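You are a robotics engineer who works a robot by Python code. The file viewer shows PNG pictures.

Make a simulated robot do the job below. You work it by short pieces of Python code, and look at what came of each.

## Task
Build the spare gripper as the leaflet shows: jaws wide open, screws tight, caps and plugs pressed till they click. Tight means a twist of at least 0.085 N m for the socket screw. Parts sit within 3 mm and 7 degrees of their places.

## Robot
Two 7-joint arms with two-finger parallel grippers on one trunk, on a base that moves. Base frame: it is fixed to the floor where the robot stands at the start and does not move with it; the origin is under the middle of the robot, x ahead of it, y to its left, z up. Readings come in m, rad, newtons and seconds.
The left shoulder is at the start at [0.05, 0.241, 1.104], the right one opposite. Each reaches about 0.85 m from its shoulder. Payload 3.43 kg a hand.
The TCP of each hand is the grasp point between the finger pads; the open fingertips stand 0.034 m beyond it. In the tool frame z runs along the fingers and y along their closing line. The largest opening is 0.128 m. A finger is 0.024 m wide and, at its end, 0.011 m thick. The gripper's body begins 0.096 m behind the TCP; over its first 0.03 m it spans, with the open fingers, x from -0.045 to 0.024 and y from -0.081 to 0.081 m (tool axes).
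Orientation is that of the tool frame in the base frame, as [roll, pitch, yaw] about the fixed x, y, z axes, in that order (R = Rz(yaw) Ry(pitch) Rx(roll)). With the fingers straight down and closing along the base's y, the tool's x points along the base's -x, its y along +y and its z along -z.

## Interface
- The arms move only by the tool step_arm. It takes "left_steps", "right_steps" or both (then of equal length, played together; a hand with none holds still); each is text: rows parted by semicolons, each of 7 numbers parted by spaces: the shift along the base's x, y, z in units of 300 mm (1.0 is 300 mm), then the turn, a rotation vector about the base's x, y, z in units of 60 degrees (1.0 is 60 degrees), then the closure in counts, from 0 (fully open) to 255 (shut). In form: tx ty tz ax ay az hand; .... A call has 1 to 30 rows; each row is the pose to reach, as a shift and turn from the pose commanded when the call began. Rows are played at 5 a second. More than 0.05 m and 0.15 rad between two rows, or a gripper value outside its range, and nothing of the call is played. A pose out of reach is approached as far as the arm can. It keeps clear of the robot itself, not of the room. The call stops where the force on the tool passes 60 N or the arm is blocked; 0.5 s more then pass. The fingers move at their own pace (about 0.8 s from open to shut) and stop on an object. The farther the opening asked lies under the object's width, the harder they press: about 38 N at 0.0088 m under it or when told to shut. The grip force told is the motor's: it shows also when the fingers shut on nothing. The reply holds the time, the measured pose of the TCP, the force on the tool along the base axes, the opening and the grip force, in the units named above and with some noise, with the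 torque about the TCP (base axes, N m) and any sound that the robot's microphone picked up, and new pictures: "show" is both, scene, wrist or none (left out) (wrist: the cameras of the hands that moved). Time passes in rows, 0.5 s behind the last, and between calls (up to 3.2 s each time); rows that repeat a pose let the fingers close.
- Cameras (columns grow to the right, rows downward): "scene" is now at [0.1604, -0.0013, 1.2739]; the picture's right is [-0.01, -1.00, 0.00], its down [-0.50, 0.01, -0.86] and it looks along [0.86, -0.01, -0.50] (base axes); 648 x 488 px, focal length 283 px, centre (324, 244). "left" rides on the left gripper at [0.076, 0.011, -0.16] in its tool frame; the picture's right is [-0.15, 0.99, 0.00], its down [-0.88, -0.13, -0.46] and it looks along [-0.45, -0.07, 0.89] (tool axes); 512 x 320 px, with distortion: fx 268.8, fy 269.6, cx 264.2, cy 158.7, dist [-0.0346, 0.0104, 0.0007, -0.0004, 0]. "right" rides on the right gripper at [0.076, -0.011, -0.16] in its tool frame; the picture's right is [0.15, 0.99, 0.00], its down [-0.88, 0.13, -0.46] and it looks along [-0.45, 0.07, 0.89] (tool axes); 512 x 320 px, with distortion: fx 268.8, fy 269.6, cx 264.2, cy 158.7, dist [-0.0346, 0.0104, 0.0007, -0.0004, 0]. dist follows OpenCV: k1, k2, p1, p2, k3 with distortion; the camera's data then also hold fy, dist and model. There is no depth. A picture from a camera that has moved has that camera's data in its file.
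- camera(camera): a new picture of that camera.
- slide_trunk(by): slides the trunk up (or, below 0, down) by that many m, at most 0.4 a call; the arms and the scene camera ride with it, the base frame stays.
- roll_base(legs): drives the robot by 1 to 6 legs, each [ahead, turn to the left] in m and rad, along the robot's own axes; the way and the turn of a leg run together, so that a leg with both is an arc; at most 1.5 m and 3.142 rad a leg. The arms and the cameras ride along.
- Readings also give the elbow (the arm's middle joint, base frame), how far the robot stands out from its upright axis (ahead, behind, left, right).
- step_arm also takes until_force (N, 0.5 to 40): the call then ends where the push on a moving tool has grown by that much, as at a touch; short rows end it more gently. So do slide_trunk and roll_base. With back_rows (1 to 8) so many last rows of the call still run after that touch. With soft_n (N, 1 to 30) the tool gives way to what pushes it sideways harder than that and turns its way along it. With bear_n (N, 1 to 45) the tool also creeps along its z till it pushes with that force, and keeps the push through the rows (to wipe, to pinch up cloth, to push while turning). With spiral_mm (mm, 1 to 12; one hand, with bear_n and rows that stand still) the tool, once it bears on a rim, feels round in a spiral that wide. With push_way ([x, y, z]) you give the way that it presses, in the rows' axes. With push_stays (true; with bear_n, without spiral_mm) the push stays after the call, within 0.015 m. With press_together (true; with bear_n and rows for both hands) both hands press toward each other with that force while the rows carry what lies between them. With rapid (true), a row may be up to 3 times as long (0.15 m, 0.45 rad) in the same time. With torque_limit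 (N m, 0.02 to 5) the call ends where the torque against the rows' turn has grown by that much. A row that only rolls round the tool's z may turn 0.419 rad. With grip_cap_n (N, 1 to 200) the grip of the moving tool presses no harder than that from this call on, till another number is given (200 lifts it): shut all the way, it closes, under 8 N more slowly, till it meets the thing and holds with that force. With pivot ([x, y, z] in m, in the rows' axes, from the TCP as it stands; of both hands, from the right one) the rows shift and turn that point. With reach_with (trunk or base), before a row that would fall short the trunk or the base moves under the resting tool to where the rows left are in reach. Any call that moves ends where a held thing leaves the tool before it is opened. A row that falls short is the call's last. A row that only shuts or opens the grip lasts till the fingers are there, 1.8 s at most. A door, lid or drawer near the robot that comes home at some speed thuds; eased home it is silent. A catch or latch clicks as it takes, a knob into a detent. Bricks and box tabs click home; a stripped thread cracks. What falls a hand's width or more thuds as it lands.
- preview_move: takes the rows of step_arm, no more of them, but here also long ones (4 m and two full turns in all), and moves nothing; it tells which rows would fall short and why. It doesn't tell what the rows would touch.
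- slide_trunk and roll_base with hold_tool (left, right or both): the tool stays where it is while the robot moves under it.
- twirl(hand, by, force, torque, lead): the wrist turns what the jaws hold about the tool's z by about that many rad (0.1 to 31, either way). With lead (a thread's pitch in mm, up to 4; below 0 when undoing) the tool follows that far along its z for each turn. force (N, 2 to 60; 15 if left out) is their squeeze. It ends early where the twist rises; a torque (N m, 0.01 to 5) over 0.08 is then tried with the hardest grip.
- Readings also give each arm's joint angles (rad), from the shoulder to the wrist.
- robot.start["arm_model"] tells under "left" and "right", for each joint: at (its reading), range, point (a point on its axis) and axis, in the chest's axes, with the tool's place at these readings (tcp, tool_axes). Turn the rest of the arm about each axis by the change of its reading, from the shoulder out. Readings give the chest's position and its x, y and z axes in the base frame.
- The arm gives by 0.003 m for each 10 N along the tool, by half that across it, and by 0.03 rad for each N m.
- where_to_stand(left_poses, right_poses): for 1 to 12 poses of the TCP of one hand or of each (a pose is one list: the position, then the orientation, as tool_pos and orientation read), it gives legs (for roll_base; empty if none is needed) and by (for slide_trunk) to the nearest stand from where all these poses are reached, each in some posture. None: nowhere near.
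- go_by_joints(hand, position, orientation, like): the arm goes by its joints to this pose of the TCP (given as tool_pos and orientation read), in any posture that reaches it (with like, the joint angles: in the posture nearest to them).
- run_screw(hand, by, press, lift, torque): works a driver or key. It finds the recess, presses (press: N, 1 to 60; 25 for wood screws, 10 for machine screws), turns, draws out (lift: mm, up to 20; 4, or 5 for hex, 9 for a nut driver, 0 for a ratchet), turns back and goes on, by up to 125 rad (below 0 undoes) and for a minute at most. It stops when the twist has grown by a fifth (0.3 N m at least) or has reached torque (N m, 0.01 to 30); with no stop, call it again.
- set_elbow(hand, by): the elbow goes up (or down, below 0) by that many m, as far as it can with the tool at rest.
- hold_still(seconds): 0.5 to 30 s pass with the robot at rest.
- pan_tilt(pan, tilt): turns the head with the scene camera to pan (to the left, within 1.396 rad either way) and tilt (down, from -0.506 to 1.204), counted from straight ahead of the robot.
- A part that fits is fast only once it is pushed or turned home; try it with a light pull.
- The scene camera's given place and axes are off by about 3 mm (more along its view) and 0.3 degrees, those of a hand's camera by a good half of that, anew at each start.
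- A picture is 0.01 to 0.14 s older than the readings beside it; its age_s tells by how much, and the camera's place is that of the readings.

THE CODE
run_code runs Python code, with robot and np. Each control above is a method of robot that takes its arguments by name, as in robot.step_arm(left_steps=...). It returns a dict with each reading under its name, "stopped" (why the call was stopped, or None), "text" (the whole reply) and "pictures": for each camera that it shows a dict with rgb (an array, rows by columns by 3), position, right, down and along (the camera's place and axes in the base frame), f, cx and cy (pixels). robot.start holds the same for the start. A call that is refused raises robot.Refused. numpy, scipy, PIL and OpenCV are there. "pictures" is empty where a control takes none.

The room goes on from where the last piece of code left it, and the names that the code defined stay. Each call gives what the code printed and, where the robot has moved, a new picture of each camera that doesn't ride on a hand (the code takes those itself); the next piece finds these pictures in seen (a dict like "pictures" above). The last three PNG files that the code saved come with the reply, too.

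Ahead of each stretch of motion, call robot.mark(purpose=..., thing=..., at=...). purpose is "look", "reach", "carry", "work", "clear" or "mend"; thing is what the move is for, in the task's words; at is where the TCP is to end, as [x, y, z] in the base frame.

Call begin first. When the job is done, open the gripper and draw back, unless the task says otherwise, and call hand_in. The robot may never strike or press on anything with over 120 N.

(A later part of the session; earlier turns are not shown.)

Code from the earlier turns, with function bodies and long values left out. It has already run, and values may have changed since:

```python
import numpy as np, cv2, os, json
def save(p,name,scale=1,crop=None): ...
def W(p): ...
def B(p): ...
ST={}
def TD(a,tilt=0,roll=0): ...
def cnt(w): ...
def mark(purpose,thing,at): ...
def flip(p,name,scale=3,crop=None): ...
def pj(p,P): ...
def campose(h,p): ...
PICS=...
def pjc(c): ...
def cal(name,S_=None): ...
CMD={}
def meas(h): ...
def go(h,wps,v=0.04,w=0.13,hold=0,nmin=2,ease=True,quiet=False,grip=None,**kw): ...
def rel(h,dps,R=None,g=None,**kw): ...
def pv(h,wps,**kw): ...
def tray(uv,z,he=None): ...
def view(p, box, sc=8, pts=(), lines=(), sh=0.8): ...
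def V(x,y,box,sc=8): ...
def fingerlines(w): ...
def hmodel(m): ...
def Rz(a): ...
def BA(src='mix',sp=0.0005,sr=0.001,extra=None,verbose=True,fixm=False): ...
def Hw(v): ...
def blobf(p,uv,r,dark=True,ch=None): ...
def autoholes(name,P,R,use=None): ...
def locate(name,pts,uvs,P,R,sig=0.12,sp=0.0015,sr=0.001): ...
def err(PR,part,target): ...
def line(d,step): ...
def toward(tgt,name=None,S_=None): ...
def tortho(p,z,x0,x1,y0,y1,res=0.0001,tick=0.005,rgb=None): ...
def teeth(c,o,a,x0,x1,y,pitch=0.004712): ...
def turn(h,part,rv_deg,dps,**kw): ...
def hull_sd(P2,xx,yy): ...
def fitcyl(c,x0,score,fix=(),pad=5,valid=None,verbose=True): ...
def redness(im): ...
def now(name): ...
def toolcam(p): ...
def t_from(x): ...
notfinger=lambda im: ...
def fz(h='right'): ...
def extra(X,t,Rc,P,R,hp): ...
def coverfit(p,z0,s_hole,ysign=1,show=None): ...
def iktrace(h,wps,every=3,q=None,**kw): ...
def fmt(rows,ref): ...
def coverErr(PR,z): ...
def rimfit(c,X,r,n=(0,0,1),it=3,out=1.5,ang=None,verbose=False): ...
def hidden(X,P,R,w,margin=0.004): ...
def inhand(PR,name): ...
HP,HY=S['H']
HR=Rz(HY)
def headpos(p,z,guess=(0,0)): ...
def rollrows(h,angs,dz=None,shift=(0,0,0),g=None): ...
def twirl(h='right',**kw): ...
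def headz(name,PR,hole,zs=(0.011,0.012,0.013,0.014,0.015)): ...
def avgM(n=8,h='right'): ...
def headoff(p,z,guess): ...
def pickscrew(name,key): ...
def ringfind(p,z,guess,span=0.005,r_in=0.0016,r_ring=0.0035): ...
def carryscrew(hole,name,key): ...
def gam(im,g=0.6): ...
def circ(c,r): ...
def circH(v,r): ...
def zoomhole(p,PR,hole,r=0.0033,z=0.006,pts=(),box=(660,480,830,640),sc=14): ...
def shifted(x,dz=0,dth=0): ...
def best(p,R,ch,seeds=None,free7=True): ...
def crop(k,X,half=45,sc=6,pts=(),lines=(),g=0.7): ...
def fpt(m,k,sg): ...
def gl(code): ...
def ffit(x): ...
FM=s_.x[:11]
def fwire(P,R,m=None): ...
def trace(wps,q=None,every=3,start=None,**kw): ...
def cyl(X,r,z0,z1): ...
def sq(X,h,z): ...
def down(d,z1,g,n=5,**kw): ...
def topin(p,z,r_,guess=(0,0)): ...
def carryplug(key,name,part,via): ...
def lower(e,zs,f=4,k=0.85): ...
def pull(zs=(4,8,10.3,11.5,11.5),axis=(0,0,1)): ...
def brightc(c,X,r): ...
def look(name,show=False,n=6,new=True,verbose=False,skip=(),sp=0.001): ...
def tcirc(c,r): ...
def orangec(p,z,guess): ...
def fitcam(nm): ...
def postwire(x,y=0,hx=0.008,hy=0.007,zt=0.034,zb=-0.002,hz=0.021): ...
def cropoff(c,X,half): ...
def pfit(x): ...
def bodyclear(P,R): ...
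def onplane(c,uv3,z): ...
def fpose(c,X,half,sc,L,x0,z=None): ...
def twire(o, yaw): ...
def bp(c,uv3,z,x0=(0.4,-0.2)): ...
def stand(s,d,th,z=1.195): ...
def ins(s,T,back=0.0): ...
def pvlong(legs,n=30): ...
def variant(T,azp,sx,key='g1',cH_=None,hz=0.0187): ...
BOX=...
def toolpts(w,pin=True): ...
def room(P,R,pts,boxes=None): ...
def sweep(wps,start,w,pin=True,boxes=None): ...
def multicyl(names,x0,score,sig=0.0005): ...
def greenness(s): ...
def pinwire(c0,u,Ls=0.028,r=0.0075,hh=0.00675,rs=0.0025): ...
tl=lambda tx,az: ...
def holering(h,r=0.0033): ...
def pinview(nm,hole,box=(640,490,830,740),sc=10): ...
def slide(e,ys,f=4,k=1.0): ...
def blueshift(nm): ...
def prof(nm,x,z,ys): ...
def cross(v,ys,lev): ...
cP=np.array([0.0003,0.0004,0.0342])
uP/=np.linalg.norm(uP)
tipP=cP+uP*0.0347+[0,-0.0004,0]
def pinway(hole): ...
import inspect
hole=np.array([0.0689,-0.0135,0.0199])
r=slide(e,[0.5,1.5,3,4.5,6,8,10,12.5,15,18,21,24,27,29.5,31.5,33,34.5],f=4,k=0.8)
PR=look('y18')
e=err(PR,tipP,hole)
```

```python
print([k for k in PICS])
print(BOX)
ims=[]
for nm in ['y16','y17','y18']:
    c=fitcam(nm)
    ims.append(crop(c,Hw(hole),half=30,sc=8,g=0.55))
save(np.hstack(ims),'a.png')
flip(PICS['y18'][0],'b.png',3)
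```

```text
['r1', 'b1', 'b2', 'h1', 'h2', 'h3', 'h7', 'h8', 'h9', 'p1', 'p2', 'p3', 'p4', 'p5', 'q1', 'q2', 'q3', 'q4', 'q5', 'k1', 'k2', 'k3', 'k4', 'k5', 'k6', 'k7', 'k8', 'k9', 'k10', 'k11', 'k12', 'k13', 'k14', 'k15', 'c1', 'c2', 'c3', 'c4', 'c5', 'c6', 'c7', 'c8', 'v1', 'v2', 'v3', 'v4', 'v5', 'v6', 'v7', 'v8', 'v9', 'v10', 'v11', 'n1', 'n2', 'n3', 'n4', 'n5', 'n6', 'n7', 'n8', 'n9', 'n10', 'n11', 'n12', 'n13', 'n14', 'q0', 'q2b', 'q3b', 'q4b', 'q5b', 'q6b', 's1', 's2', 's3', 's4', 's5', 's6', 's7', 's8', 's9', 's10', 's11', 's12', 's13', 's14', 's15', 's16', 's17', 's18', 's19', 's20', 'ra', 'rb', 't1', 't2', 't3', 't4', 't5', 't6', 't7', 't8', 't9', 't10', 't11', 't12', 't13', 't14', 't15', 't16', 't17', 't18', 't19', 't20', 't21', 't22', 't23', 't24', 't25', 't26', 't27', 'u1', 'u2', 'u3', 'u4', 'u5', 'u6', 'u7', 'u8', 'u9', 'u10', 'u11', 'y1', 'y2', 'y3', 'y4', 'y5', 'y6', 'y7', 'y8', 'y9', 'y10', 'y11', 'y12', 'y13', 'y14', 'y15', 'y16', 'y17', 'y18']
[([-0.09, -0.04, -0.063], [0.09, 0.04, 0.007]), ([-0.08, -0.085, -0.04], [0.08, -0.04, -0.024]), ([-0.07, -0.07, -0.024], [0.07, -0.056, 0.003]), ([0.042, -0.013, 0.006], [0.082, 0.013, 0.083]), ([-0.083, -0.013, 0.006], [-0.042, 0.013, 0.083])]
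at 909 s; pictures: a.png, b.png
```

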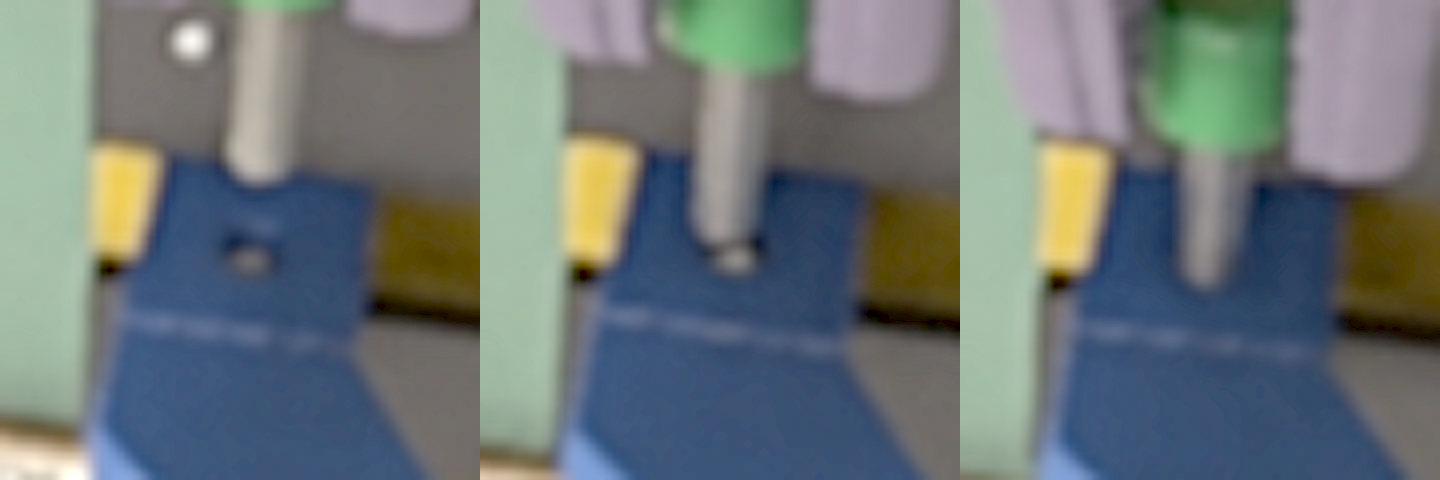

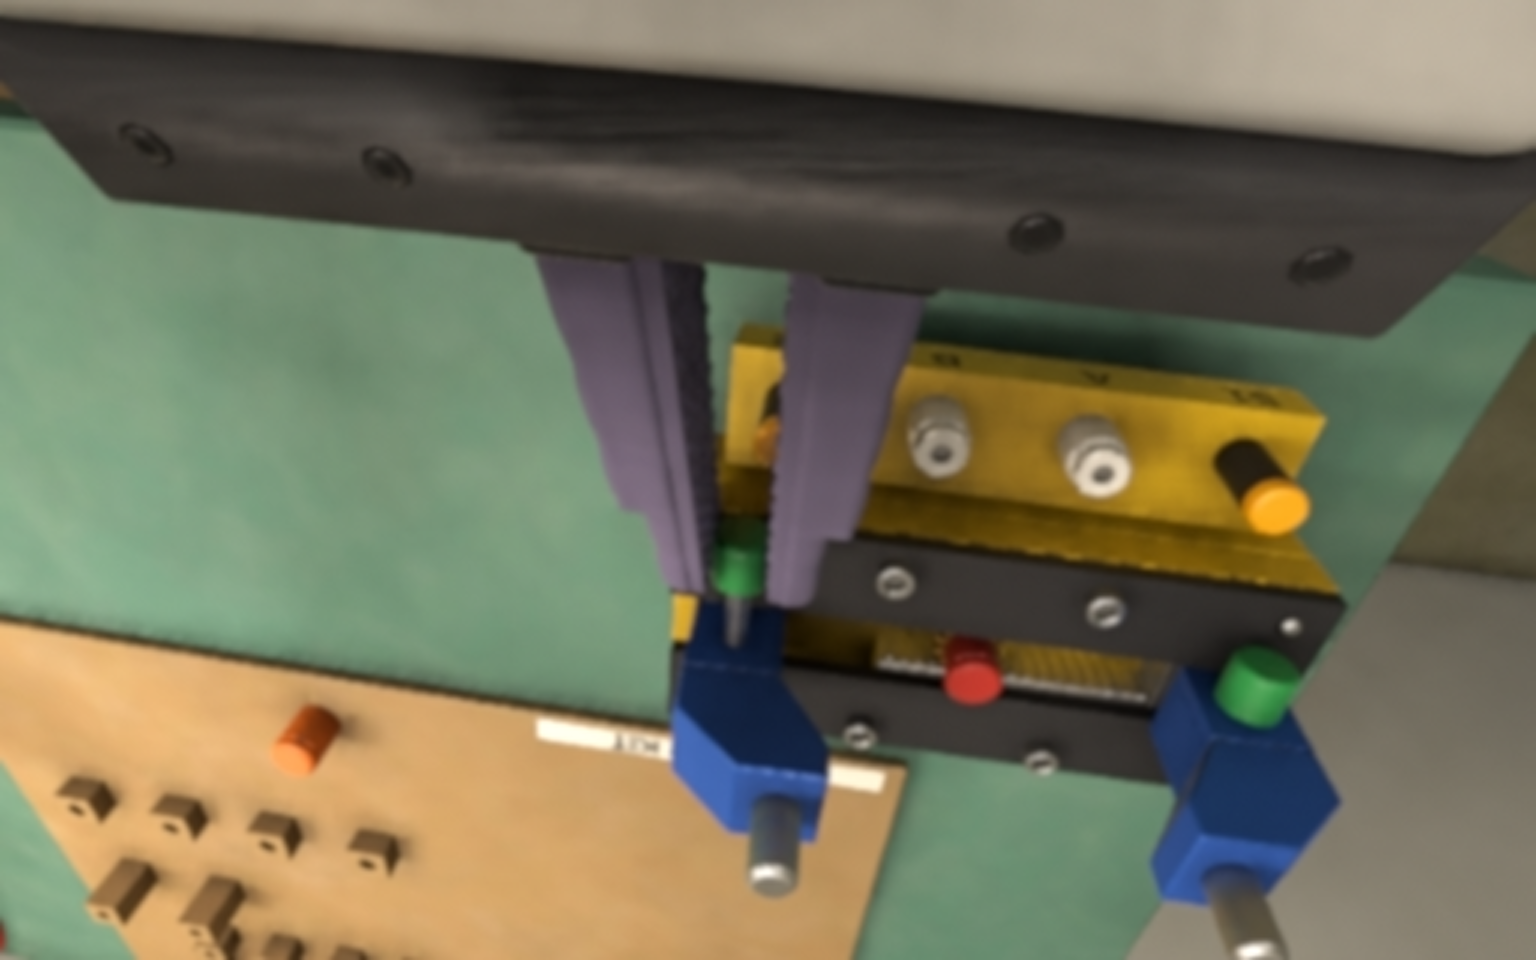

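```python
for nm in ['u1','u2','u3','u4','u5','u6','u7','u8','u9','u10','u11','y1','y2','y3','y4','y5','y6','y7','y8','y9','y10','y11','y12','y13','y14','y15','y16']:
    d=PICS[nm][1]
    P,R=d.get('fit') or d.get('meas') or campose('right',PICS[nm][0])
    print(nm,'fit' in d,np.round(HR.T@(P-HP)*1e3,1),np.round(R[:,2],2),d['right_width'])
```

```text
u1 False [454.4 171.4  68.4] [ 0. -0. -1.] 0.042
u2 False [453.4 172.2  -0.7] [ 0. -0. -1.] 0.0381
u3 False [444.6 169.4  49.1] [ 0.   -0.01 -1.  ] 0.0262
u4 True [65.2 -0.5 95.1] [ 0.   -0.01 -1.  ] 0.0262
u5 True [66.4 -0.7 63.3] [-0. -0. -1.] 0.0262
u6 True [66.5 -0.7 63.3] [-0. -0. -1.] 0.0262
u7 False [310.3 301.9  64.9] [-0. -0. -1.] 0.0419
u8 False [311.2 301.2  -1.5] [-0. -0. -1.] 0.038
u9 False [299.3 293.9  48. ] [-0. -0. -1.] 0.0263
u10 True [-66.4  -0.   91.8] [ 0.  0. -1.] 0.0263
u11 True [-67.1  -0.7  60.7] [ 0.  0. -1.] 0.0263
y1 False [367.6 323.6  34.3] [ 0.36  0.35 -0.87] 0.0284
y2 False [365.9 323.6   9.3] [ 0.36  0.36 -0.86] 0.0253
y3 False [366.  323.6   9.3] [ 0.36  0.36 -0.86] 0.0142
y4 False [366.9 323.2  53.6] [ 0.36  0.36 -0.86] 0.0142
y5 True [-69.2 -94.7  40. ] [-0.01  0.86 -0.5 ] 0.0142
y6 True [-69.4 -80.1  34.2] [-0.    0.86 -0.5 ] 0.0142
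y7 True [-70.2 -47.2  36.6] [-0.    0.86 -0.5 ] 0.0142
y8 True [-22.5 -88.8  72.8] [ 0. -0. -1.] 0.0241
y9 True [-70.2 -44.5  45.9] [ 0.01 -0.   -1.  ] 0.0
y10 True [-69.  -37.8  45.8] [ 0.   -0.01 -1.  ] 0.0
y11 True [ -7.5 -86.5  75.6] [-0.01  0.01 -1.  ] 0.0153
y12 False [426.8 324.8  37.9] [ 0.36  0.35 -0.87] 0.0273
y13 False [427.8 324.6  11.6] [ 0.36  0.35 -0.87] 0.0256
y14 False [427.8 324.6  11.6] [ 0.36  0.35 -0.87] 0.0141
y15 False [426.2 323.5  54.8] [ 0.35  0.35 -0.87] 0.0141
y16 True [ 67.9 -97.3  41.9] [-0.    0.87 -0.5 ] 0.0141
at 909 s; pictures: none, as the robot has not moved
```

```python
hl=np.array([-0.0695,-0.0135,0.0195])
ims=[]
for nm,h in [('y5',hl),('y6',hl),('y7',hl)]:
    ims.append(crop(fitcam(nm),Hw(h),half=30,sc=8,g=0.55))
save(np.hstack(ims),'a.png')
# pictures where the right post is seen
out=[]
for nm in PICS:
    try:
        d=PICS[nm][1];p=PICS[nm][0]
        if 'fit' in d: c=fitcam(nm)
        else: c=cal(nm)
        X=Hw([0.069,-0.006,0.02]);uv=pj(c,W(X))[0];cp=HR.T@(B(c['position'])-X)
        if 20<uv[0]<492 and 20<uv[1]<300 and nm[0] in 'stunv' and np.linalg.norm(cp)<0.35:
            out.append((nm,np.round(cp*1e3),np.round(uv)))
    except Exception as ex: pass
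for o in out: print(o)
```

```text
('v3', array([-116.,   20.,  184.]), array([217., 177.]))
('v4', array([-115.,   21.,  172.]), array([214., 186.]))
('v5', array([-117.,   24.,  206.]), array([217., 163.]))
('n5', array([-86., -40., 195.]), array([134.,  67.]))
('n6', array([-86., -40., 182.]), array([126.,  70.]))
('n7', array([-107.,  115.,  182.]), array([374., 197.]))
('n8', array([-94., 114., 178.]), array([388., 183.]))
('n9', array([-93., 114., 177.]), array([388., 183.]))
('n10', array([-81., 113., 179.]), array([397., 168.]))
('n13', array([ -28., -102.,  195.]), array([210., 156.]))
('n14', array([-30., -99., 188.]), array([207., 155.]))
('s4', array([-30., -38., 193.]), array([212.,  76.]))
('s5', array([-28., -37., 181.]), array([210.,  78.]))
('s6', array([-34., 115., 181.]), array([318., 180.]))
('s7', array([-38., 115., 179.]), array([317., 181.]))
('s8', array([-40., 115., 182.]), array([318., 180.]))
('s9', array([  1., 103., 178.]), array([338., 149.]))
('s10', array([  8., 100., 177.]), array([339., 146.]))
('s14', array([ -84., -102.,  194.]), array([139., 146.]))
('s15', array([ -85., -100.,  182.]), array([132., 151.]))
('s16', array([-110.,   51.,  182.]), array([404., 126.]))
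('s17', array([-108.,   55.,  180.]), array([400., 132.]))
('s18', array([-108.,   54.,  182.]), array([399., 129.]))
('s19', array([-79.,  52., 178.]), array([402.,  83.]))
('s20', array([-164.,  -60.,  180.]), array([240., 243.]))
('t6', array([ -78., -136.,  171.]), array([139., 199.]))
('t7', array([ -78., -134.,  162.]), array([134., 204.]))
('t8', array([ -78., -135.,  152.]), array([129., 213.]))
('t9', array([ -77., -135.,  151.]), array([128., 214.]))
('t13', array([ -36., -132.,  172.]), array([194., 202.]))
('t14', array([ -36., -134.,  154.]), array([188., 217.]))
('t15', array([ -36., -133.,  153.]), array([187., 218.]))
('t20', array([-119., -135.,  173.]), array([ 87., 192.]))
('t21', array([-121., -134.,  156.]), array([ 70., 204.]))
('t22', array([-121., -134.,  154.]), array([ 69., 206.]))
('t26', array([   4., -134.,  172.]), array([245., 209.]))
('t27', array([   5., -134.,  154.]), array([245., 224.]))
('u4', array([-81.,  -5., 233.]), array([257., 120.]))
('u5', array([-79.,  -5., 201.]), array([257., 132.]))
('u6', array([-79.,  -5., 201.]), array([257., 132.]))
('u10', array([-212.,   -5.,  229.]), array([241., 233.]))
('u11', array([-213.,   -6.,  198.]), array([239., 254.]))
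at 909 s; pictures: a.png
```

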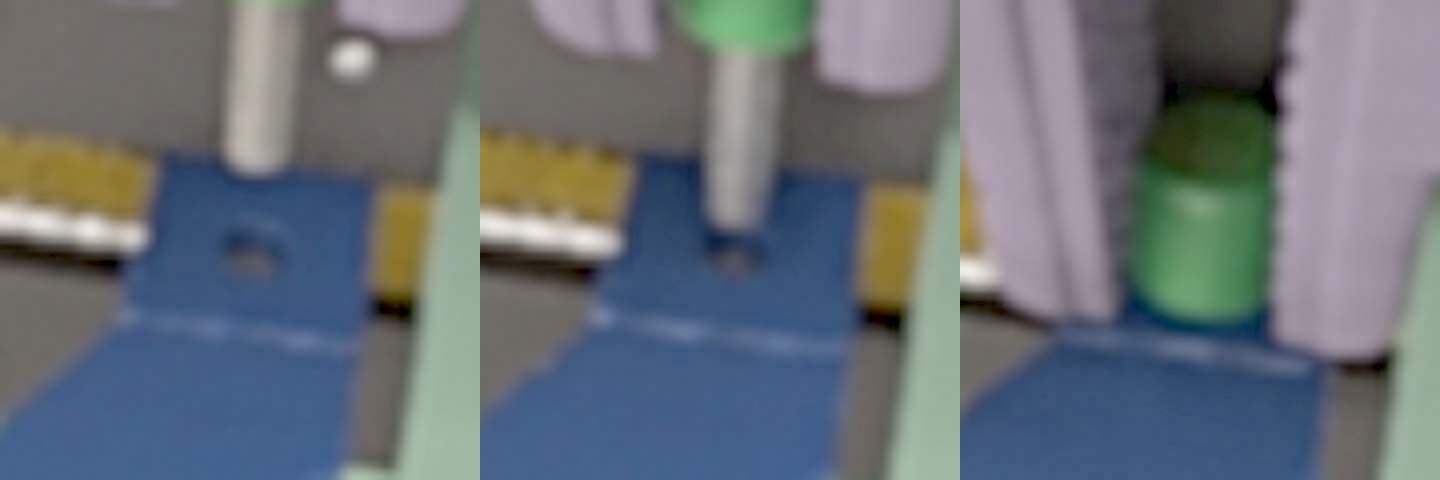

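```python
ims=[]
for nm in ['t13','t26','n13','s9','s6','u10']:
    d=PICS[nm][1];c=fitcam(nm) if 'fit' in d else cal(nm)
    X=Hw([0.069,0,0.018]) if nm!='u10' else Hw([-0.069,0,0.018])
    ims.append(crop(c,X,half=32,sc=8,g=0.55))
save(np.vstack([np.hstack(ims[:3]),np.hstack(ims[3:])]),'a.png')
```

```text
at 909 s; pictures: a.png
```

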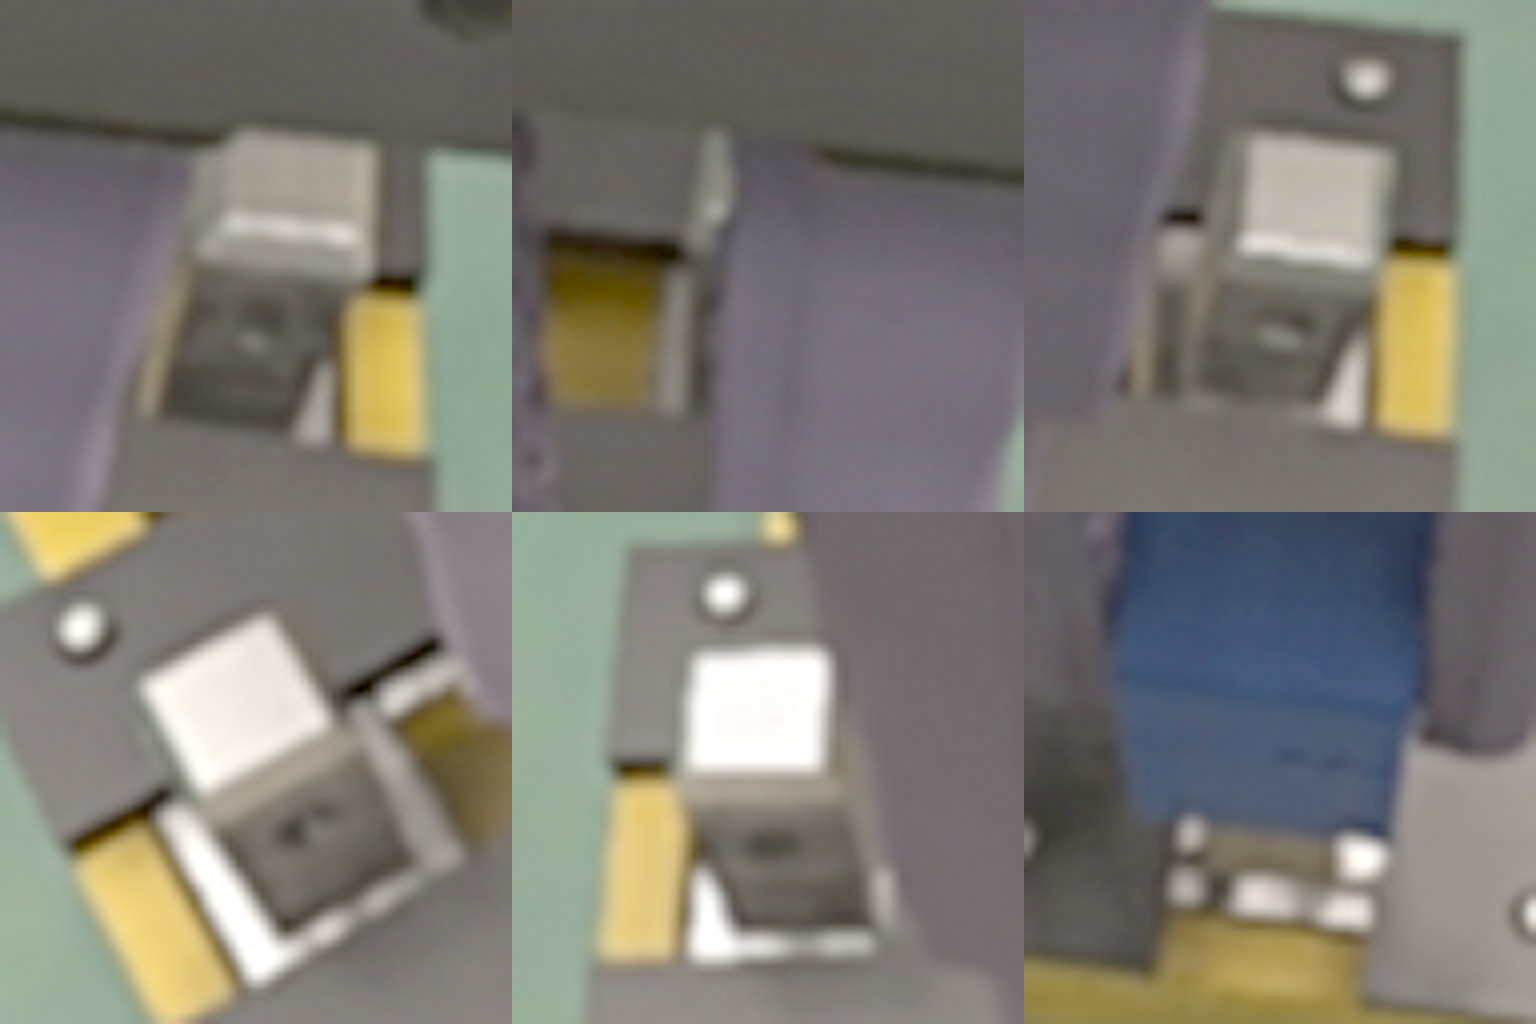

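```python
mark('work','second green pin',PR[0]+[0,0.022,0])
r=slide(np.zeros(3),[1,2.5,4.5,7,9.5,12,14.5,17,19,20.5,22,23.5],f=5.5)
print(r['stopped'])
PR=look('y19');e=err(PR,tipP,hole)
save(pinview('y19',hole),'a.png')
```

```text
right t 911.7 p [0.215  0.062  0.9603] az -89.68 z [-0.006  0.868 -0.497] F [-0.8 -1.5 -2. ] M [-0.05 -0.    0.01] w 0.0141 g 38.1 q [ 1.84  0.44 -2.32  1.82 -1.81  1.91  2.82]
None
y19 ['dfl', 'sfl'] corr mm [ 0.03  0.2   0.93  0.03  0.28 -0.14] res [0.23 0.54] TCP in housing mm [ 68.68 -47.99  36.91] z [-0.006   0.8679 -0.4967]
   to go mm [  0.49 -30.04  -0.39]
at 912 s; pictures: scene, a.png
```

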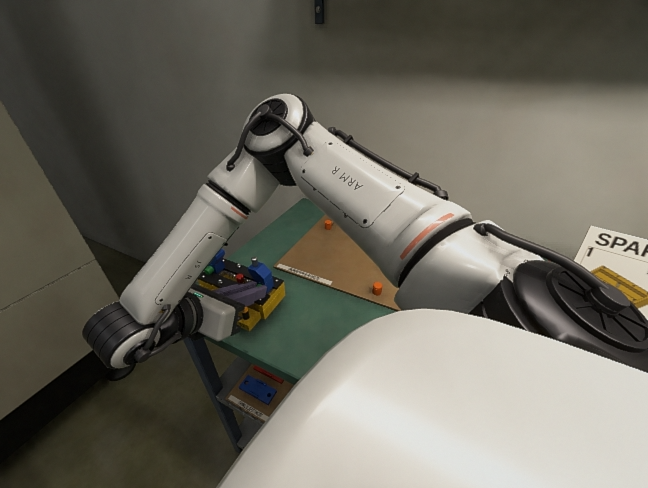

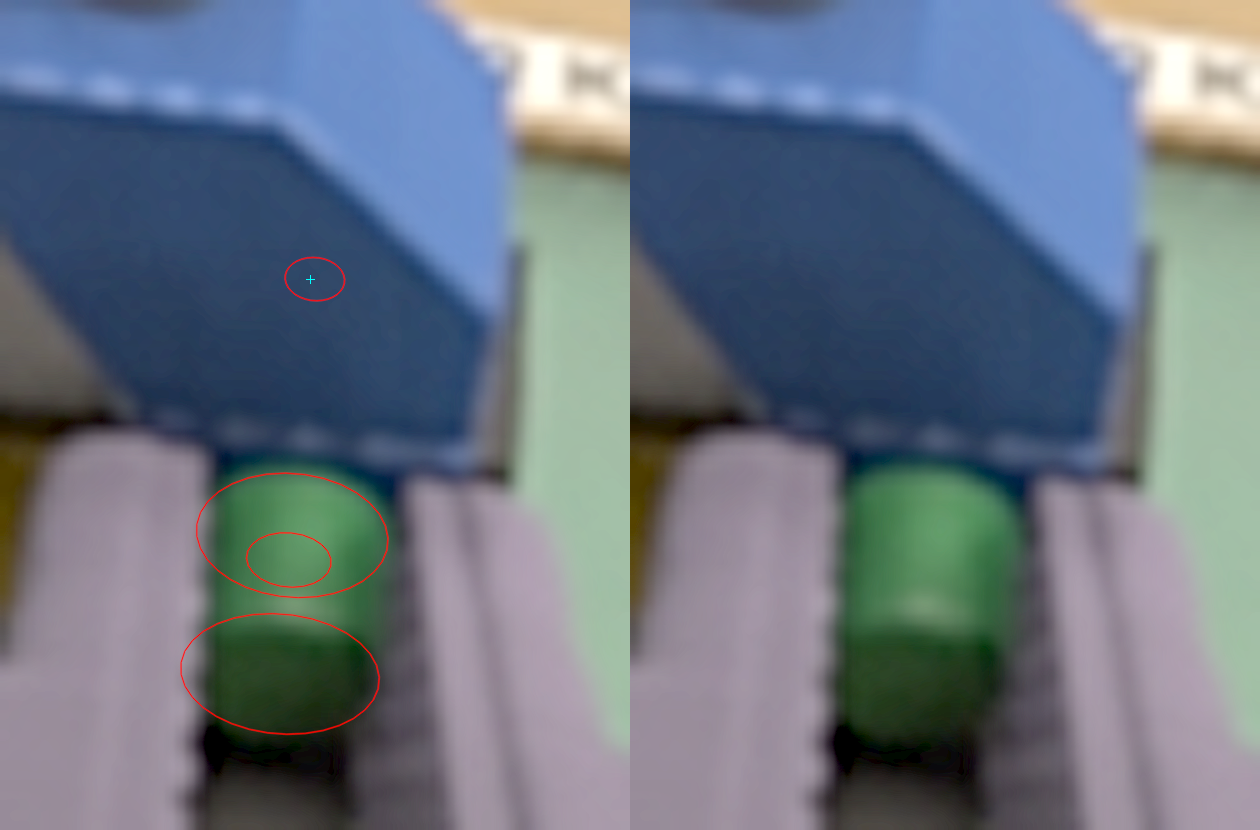

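```python
r=slide(np.zeros(3),[1.2,2.2,3.0,3.6],f=4)
print(r['stopped'])
PR=look('y20');e=err(PR,tipP,hole)
save(pinview('y20',hole),'a.png')
```

```text
right t 913.1 p [0.2156 0.0623 0.9606] az -89.67 z [-0.005  0.864 -0.503] F [ 0.  -1.7 -1.4] M [-0.04 -0.    0.04] w 0.0141 g 38.1 q [ 1.84  0.44 -2.31  1.82 -1.81  1.9   2.82]
   >> stopped in row 4 (right hand): the force on the tool changed by as much as was asked; the commanded pose now lies on the row's line, as far along as the tool got
stopped in row 4 (right hand): the force on the tool changed by as much as was asked; the commanded pose now lies on the row's line, as far along as the tool got
y20 ['dfl', 'sfl'] corr mm [-0.46 -0.04  0.98  0.02  0.28 -0.1 ] res [0.21 0.52] TCP in housing mm [ 68.83 -47.94  37.28] z [-0.0055  0.8644 -0.5027]
   to go mm [  0.33 -29.97  -0.31]
at 913 s; pictures: scene, a.png
```

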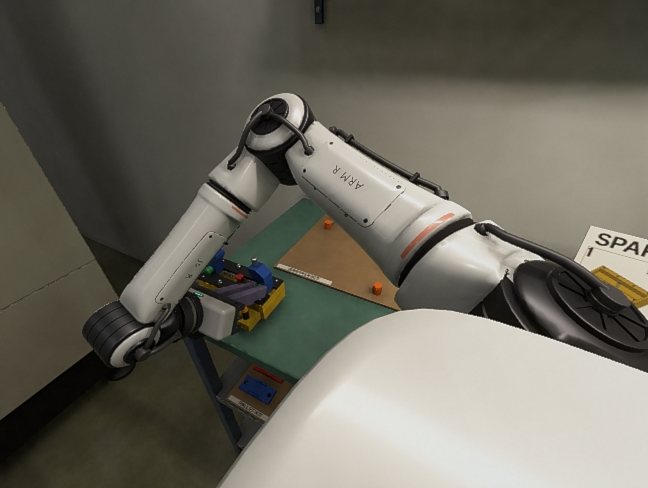

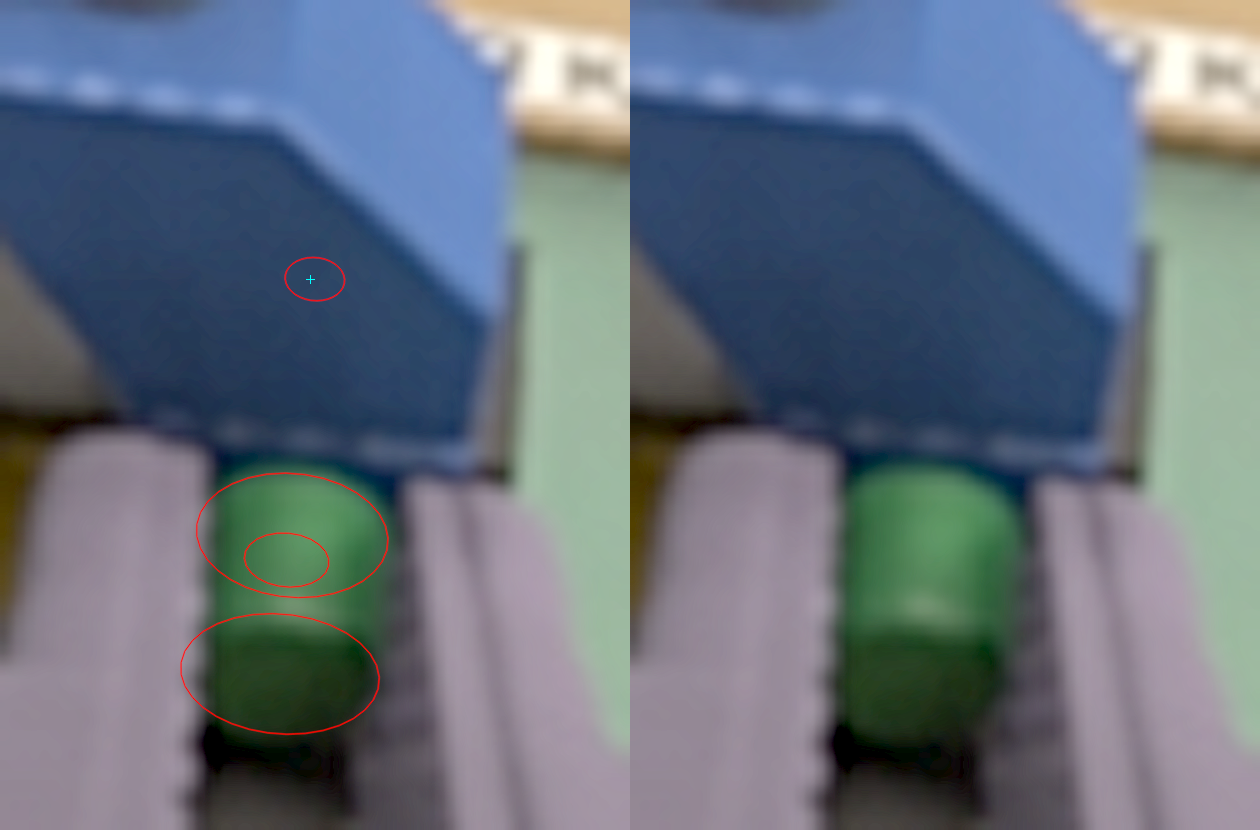

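```python
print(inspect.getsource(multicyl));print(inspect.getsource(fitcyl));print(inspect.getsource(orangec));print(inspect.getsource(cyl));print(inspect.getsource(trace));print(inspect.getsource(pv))
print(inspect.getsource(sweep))
last=None
for nm in PICS:
    d=PICS[nm][1]
    k=[kk for kk in d if 'robot' in kk]
    if k:
        v=tuple(np.round(d[k[0]],2))
        if v!=last: print(nm,v,np.round(B(np.array([v[0],v[1],0])),3),np.round(B(np.array(d['left_tool_pos'])),3));last=v
print(orc,oc2,FM)
```

```text
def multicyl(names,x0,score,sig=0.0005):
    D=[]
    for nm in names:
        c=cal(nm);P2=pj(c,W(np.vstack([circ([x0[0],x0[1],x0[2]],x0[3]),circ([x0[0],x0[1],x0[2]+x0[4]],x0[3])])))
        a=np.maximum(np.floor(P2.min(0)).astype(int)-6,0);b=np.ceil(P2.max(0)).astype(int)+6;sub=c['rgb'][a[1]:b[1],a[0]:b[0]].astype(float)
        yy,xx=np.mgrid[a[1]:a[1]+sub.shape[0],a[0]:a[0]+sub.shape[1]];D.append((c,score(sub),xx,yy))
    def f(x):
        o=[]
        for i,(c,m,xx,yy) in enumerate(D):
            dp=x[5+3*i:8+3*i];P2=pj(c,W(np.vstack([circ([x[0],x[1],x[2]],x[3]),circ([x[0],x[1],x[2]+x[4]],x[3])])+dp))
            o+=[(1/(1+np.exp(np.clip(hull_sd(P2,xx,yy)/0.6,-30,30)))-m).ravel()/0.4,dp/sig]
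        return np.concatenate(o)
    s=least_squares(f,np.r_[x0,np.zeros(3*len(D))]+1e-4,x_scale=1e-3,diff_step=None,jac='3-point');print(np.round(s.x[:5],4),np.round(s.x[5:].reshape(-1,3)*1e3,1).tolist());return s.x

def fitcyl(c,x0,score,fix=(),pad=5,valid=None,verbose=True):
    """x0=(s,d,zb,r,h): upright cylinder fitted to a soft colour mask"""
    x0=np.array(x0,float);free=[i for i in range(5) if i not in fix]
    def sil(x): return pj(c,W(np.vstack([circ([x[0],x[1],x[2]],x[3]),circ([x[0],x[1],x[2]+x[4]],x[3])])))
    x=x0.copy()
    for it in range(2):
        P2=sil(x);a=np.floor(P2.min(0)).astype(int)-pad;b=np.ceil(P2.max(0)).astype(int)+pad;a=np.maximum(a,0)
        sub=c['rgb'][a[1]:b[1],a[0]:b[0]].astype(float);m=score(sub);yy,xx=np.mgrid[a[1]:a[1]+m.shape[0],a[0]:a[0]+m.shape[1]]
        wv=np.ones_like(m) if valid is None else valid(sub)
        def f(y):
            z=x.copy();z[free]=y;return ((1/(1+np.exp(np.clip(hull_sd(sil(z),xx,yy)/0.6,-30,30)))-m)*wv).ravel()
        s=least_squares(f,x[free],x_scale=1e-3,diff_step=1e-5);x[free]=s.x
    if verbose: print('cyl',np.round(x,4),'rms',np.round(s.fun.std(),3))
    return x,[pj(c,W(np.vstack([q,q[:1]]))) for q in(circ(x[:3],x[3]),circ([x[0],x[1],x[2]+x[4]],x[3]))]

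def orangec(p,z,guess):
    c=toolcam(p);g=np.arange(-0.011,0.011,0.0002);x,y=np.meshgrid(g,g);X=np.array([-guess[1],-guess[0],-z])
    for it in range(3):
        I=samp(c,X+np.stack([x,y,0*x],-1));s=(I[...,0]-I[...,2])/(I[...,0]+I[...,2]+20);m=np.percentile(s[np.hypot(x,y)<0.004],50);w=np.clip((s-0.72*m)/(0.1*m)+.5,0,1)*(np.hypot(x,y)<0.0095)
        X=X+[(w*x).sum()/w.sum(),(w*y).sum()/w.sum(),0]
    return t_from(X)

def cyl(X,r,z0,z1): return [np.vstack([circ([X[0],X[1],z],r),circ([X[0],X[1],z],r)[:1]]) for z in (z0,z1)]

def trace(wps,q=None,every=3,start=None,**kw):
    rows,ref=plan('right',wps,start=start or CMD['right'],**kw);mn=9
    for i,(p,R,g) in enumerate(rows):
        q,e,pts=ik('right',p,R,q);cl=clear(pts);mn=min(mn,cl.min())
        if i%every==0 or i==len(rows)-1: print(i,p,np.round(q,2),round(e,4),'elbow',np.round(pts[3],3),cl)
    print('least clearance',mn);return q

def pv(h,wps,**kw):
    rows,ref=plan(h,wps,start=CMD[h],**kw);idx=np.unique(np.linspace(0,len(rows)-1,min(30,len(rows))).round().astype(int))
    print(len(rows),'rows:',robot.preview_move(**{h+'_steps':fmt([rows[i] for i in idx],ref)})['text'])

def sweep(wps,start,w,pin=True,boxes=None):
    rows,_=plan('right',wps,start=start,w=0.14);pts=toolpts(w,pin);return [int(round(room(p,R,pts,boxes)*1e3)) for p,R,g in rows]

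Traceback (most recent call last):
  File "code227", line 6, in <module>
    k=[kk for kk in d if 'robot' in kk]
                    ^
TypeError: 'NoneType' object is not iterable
at 913 s; pictures: none, as the robot has not moved
```

```python
last=None
for nm in PICS:
    d=PICS[nm][1] or {}
    k=[kk for kk in d if kk.startswith('robot')]
    if k:
        v=tuple(np.round(d[k[0]],2))
        if v!=last: print(nm,v,np.round(B(np.array([v[0],v[1],0])),3),np.round(B(np.array(d['left_tool_pos'])),3));last=v
print(list(ST.keys()))
ims=[];good={0:[],1:[]}
for j,X in enumerate([(0.4207,0.2668,0.879),(0.1872,0.4766,0.879)]):
    L=[]
    for nm in PICS:
        try:
            c=cal(nm);uv=pj(c,W(np.array(X)))[0];v=W(np.array(X))-c['position'];dist=np.linalg.norm(v)
            if v@c['along']>0 and 15<uv[0]<497 and 15<uv[1]<305:
                px=c['rgb'][int(uv[1]),int(uv[0])].astype(float)
                if px[0]>1.7*px[1] and px[0]>3*px[2]: L.append((round(dist,3),nm,np.round(uv).tolist()))
        except Exception as ex: pass
    L.sort();print(j,L[:16]);good[j]=L
```

```text
b1 (np.float64(0.77), np.float64(-0.36), np.float64(1.86)) [ 0.618 -0.303  0.   ] [ 0.182 -0.276  1.264]
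h9 (np.float64(0.63), np.float64(-0.23), np.float64(2.36)) [ 0.427 -0.299  0.   ] [ 0.025 -0.482  1.184]
t1 (np.float64(0.78), np.float64(-0.37), np.float64(2.36)) [ 0.632 -0.304  0.   ] [ 0.237 -0.494  1.245]
['stopped', 't', 'left_tool_pos', 'left_orientation', 'left_force', 'left_torque', 'left_width', 'left_grip_force', 'left_joint angles', 'left_elbow', 'right_tool_pos', 'right_orientation', 'right_force', 'right_torque', 'right_width', 'right_grip_force', 'right_joint angles', 'right_elbow', 'trunk travel left (down, up)', 'robot x, y, heading', 'stands out', 'chest position', 'chest axes', 'head pan, tilt', 'arm_model', "right joints allow a turn about the tool's z of", 'stopped in row 11 (right hand)', 'stopped in row 2 (right hand)', 'stopped in row 5 (right hand)', 'stopped in row 6 (right hand)', 'left_mean force', 'right_mean force', 'stopped in row 12 (right hand)', 'stopped in row 7 (right hand)', 'the right tool went since the first touch', 'heard', 'stopped in row 9 (right hand)', 'stopped in row 10 (right hand)', 'stopped in row 8 (right hand)', 'fingers rolled', 'strokes', 'stopped in row 4 (right hand)', 'stopped in row 17 (right hand)', 'stopped in row 13 (right hand)']
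0 [(np.float64(0.255), 'k10', [186.0, 197.0]), (np.float64(0.263), 't5', [411.0, 15.0]), (np.float64(0.279), 'c2', [54.0, 48.0]), (np.float64(0.292), 't10', [480.0, 27.0]), (np.float64(0.294), 'p1', [93.0, 44.0]), (np.float64(0.294), 't12', [481.0, 27.0]), (np.float64(0.298), 'u3', [444.0, 42.0]), (np.float64(0.319), 'u1', [442.0, 38.0]), (np.float64(0.332), 'u9', [243.0, 223.0]), (np.float64(0.351), 'u7', [235.0, 219.0]), (np.float64(0.396), 's5', [27.0, 190.0]), (np.float64(0.398), 'v1', [20.0, 214.0]), (np.float64(0.403), 's4', [35.0, 182.0]), (np.float64(0.408), 'k11', [84.0, 204.0]), (np.float64(0.417), 't1', [359.0, 218.0]), (np.float64(0.422), 'c1', [97.0, 193.0])]
1 [(np.float64(0.315), 'k1', [241.0, 203.0]), (np.float64(0.379), 't19', [438.0, 232.0]), (np.float64(0.382), 't16', [436.0, 233.0]), (np.float64(0.418), 't25', [481.0, 239.0]), (np.float64(0.42), 't23', [481.0, 236.0]), (np.float64(0.454), 'b1', [353.0, 125.0])]
at 913 s; pictures: none, as the robot has not moved
```

```python
def orange(sub):
    r_,g_,b_=sub[...,0],sub[...,1],sub[...,2]
    return np.clip(((r_-g_)/(r_+g_+10)-0.17)/0.16,0,1)
n0=['k10','t10','p1','u3','u1','u9','u7','s4','t1'];n1=['k1','t19','t16','t25','t23']
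xa=multicyl(n0,[0.4207,0.2668,0.868,0.008,0.022],orange)
xb=multicyl(n1,[0.1872,0.4766,0.868,0.008,0.022],orange)
ims=[crop(nm,xa[:3]+[0,0,0.01],half=20,sc=8,lines=cyl(xa,xa[3],xa[2],xa[2]+xa[4])) for nm in ['k10','t10','u9','p1']]
im2=[crop(nm,xb[:3]+[0,0,0.01],half=20,sc=8,lines=cyl(xb,xb[3],xb[2],xb[2]+xb[4])) for nm in ['k1','t19','t16','t25']]
save(np.vstack([np.hstack(ims),np.hstack(im2)]),'a.png')
```

```text
[0.4193 0.2675 0.8698 0.0106 0.0125] [[-0.2, -0.3, 0.1], [-0.1, 0.1, -0.9], [0.1, -0.1, 0.6], [0.3, -0.3, -0.1], [-0.3, -0.1, 0.2], [-0.2, 0.6, -1.2], [0.5, -0.5, 0.1], [-0.6, 1.0, 0.9], [0.4, -0.4, 0.4]]
[0.187  0.4748 0.8692 0.0114 0.0235] [[0.2, 0.1, 0.2], [-0.8, 0.1, 0.8], [-0.2, -0.6, -0.2], [0.4, 0.3, -0.3], [0.4, 0.0, -0.5]]
at 913 s; pictures: a.png
```

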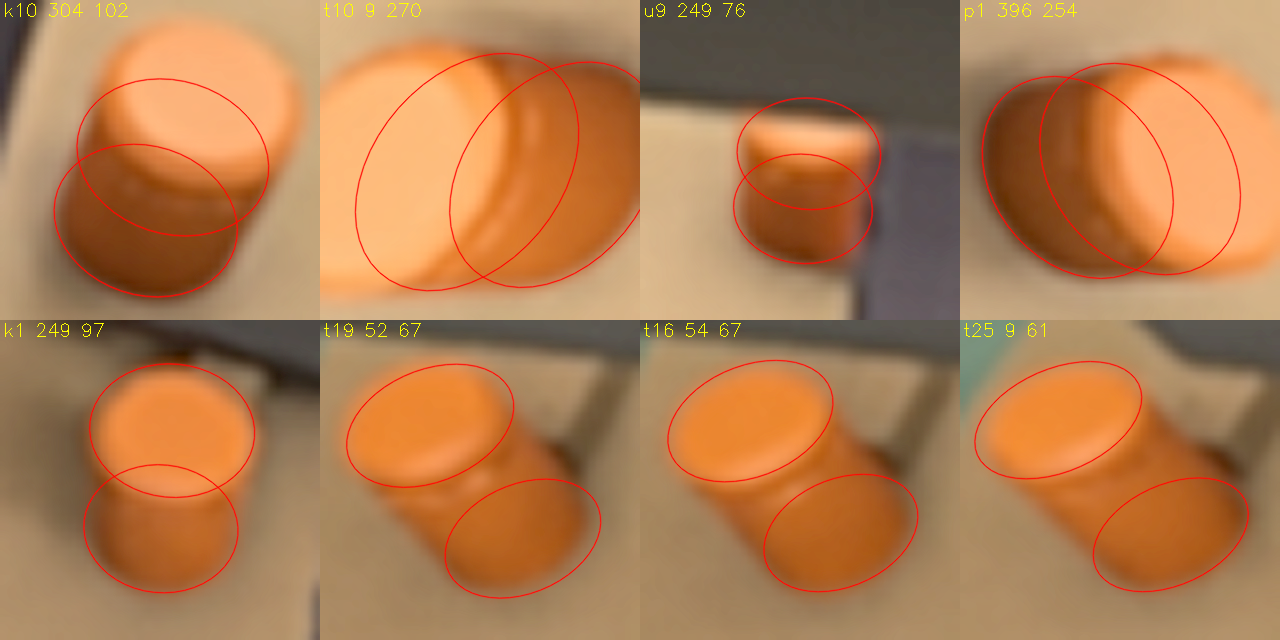

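```python
c=cal('k10');uv=pj(c,W(np.array([0.4193,0.2675,0.892])))[0].astype(int);print(c['rgb'][uv[1],uv[0]],c['rgb'][uv[1],uv[0]+25],c['rgb'][uv[1]-16,uv[0]])
def orange(sub):
    r_,g_,b_=sub[...,0],sub[...,1],sub[...,2]
    return np.clip(((r_-g_)/(r_+g_+10)-0.15)/0.08,0,1)
xa=multicyl(['k10','t10','p1','u3','u1','s4','t1'],[0.4193,0.2675,0.868,0.011,0.023],orange)
ims=[crop(nm,xa[:3]+[0,0,0.012],half=24,sc=7,lines=cyl(xa,xa[3],xa[2],xa[2]+xa[4])) for nm in ['k10','t10','u1','p1']]
im2=[]
for nm,x in [('y20',0.054),('y20',-0.055),('y8',0.054),('y8',-0.055)]:
    X=Hw([x,0,0.072]);L=cyl(X,0.005,HP[2]+0.062,HP[2]+0.082)
    im2.append(crop(fitcam(nm),X,half=24,sc=7,lines=L))
save(np.vstack([np.hstack(ims),np.hstack(im2)]),'a.png')
print(FM)
```

```text
[254 155  91] [54 43 41] [102  41   9]
[0.4192 0.2673 0.8693 0.0114 0.0232] [[0.3, -0.2, -0.4], [-0.3, 0.3, 0.0], [0.7, 0.0, -0.6], [0.3, -0.1, 0.4], [-0.3, 0.1, 0.7], [-0.7, 1.0, 0.3], [0.1, -1.1, -0.5]]
[0.0123 0.0125 0.0388 0.0246 0.0549 0.0045 0.026  0.0074 0.0146 0.075  0.012 ]
at 913 s; pictures: a.png
```

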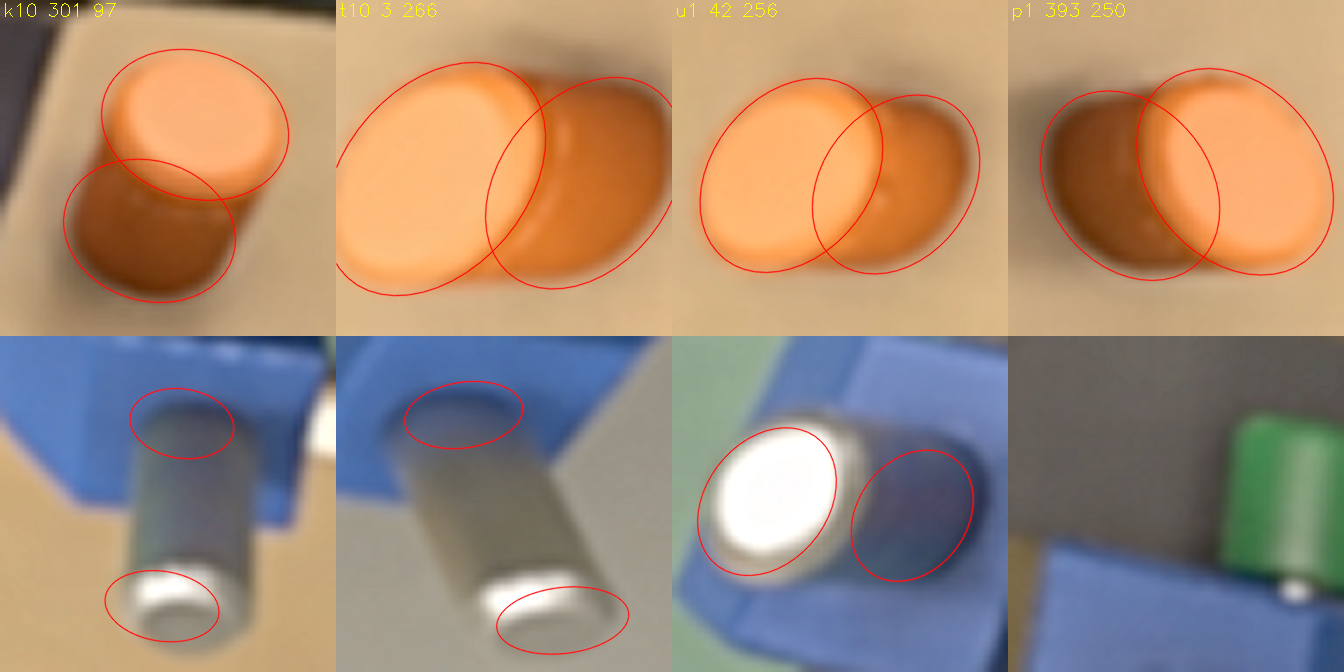

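```python
P0,R0=CMD['right']
g24=cnt(0.024);g34=cnt(0.036)
p1_=P0-R0[:,2]*0.022
pv_=Hw([0.112,-0.0888,0.073])
wpsA=[(p1_,R0,g24),((p1_+pv_)/2+[-0.008,-0.008,0.0],tl(32,-89),g24),(pv_,TD(-86),g24)]
print(sweep(wpsA,CMD['right'],0.024,pin=False))
qq=trace(wpsA,w=0.14)
capA=np.array([0.4192,0.2673,0.910])
wpsB=[(np.array([0.34,0.12,1.0]),TD(-80),g34),(capA+[0,0,0.045],TD(-75),g34)]
qq=trace(wpsB,q=qq,start=(pv_,TD(-86)),w=0.14)
pv('right',wpsA+wpsB,w=0.14)
```

```text
[9, 17, 20, 20, 22, 25, 30, 33, 36, 39, 41]
0 [0.2156 0.0499 0.9678] [ 1.85  0.42 -2.29  1.82 -1.78  1.93  2.83] 0.0 elbow [0.322 0.065 1.263] [0.374 0.491]
3 [0.2224 0.0276 0.981 ] [ 1.93  0.58 -2.15  1.92 -1.69  1.81  2.74] 0.0 elbow [0.352 0.108 1.282] [0.374 0.454]
6 [0.2367 0.0229 0.9889] [ 1.99  0.86 -2.05  2.01 -1.58  1.65  2.56] 0.0 elbow [0.41  0.172 1.277] [0.352 0.378]
9 [0.2557 0.0216 0.9964] [ 2.01  1.13 -1.97  2.05 -1.44  1.52  2.33] 0.0 elbow [0.475 0.217 1.254] [0.296 0.299]
10 [0.2585 0.0216 0.9973] [ 2.01  1.16 -1.97  2.05 -1.41  1.5   2.29] 0.0 elbow [0.483 0.221 1.25 ] [0.287 0.29 ]
least clearance 0.287
0 [0.2674 0.0309 0.998 ] [ 2.02  1.21 -1.97  2.07 -1.42  1.52  2.27] 0.0 elbow [0.495 0.227 1.246] [0.274 0.275]
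3 [0.3324 0.1089 1.    ] [ 2.09  1.57 -1.95  2.18 -1.49  1.69  1.96] 0.0 elbow [0.597 0.248 1.199] [0.163 0.163]
6 [0.3877 0.1993 0.984 ] [ 2.08  1.88 -1.89  2.11 -1.61  1.79  1.53] 0.0 elbow [0.679 0.234 1.154] [0.091 0.091]
9 [0.4192 0.2673 0.955 ] [ 2.04  2.01 -1.89  1.95 -1.71  1.75  1.22] 0.0 elbow [0.712 0.22  1.14 ] [0.082 0.082]
least clearance 0.082
20 rows: every row is in reach
at 913 s; pictures: scene
```

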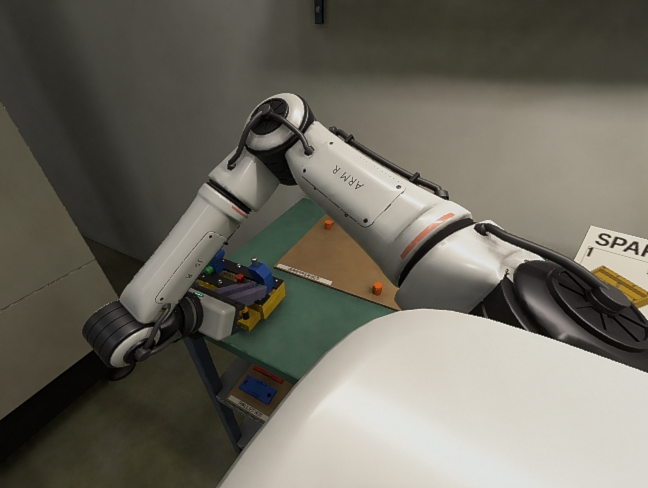

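```python
mark('clear','second green pin',pv_)
r=rel('right',[[0,0,0]],g=g24)
r=go('right',wpsA,w=0.14,hold=1)
PR=look('y21',show=True)
c=fitcam('y21')
hc=lambda x,y:[Hw([x+0.0075*np.cos(t),y,0.0197+0.0075*np.sin(t)]) for t in np.linspace(0,6.29,30)]
X=Hw([0.0688,-0.02,0.02])
save(np.hstack([crop(c,X,half=28,sc=10),crop(c,X,half=28,sc=10,lines=[hc(0.0688,-0.0133),hc(0.0688,-0.0273)])]),'a.png')
```

```text
right t 913.8 p [0.2159 0.0618 0.9623] az -89.61 z [-0.009  0.868 -0.496] F [ 0.3 -1.4 -0.4] M [-0.04 -0.02  0.05] w 0.0241 g 0.0 q [ 1.84  0.44 -2.31  1.82 -1.81  1.91  2.82]
   >> left_mean force: [0.09, 0.32, -0.05]
   >> right_mean force: [-1.02, -0.69, -0.77]
right t 916.7 p [0.2584 0.0228 0.9986] az -86.15 z [ 0.001  0.009 -1.   ] F [ 0.6 -0.2  0.4] M [ 0.01 -0.    0.01] w 0.0241 g 0.1 q [ 2.03  1.15 -1.97  2.05 -1.41  1.51  2.3 ]
y21 ['dfr', 'sfl', 'sfr'] corr mm [-0.53 -0.79  0.14 -0.04  0.01 -0.02] res [0.07 0.12 0.25] TCP in housing mm [111.38 -88.29  74.43] z [ 0.0008  0.0089 -1.    ]
at 917 s; pictures: scene, y21.png, a.png
```

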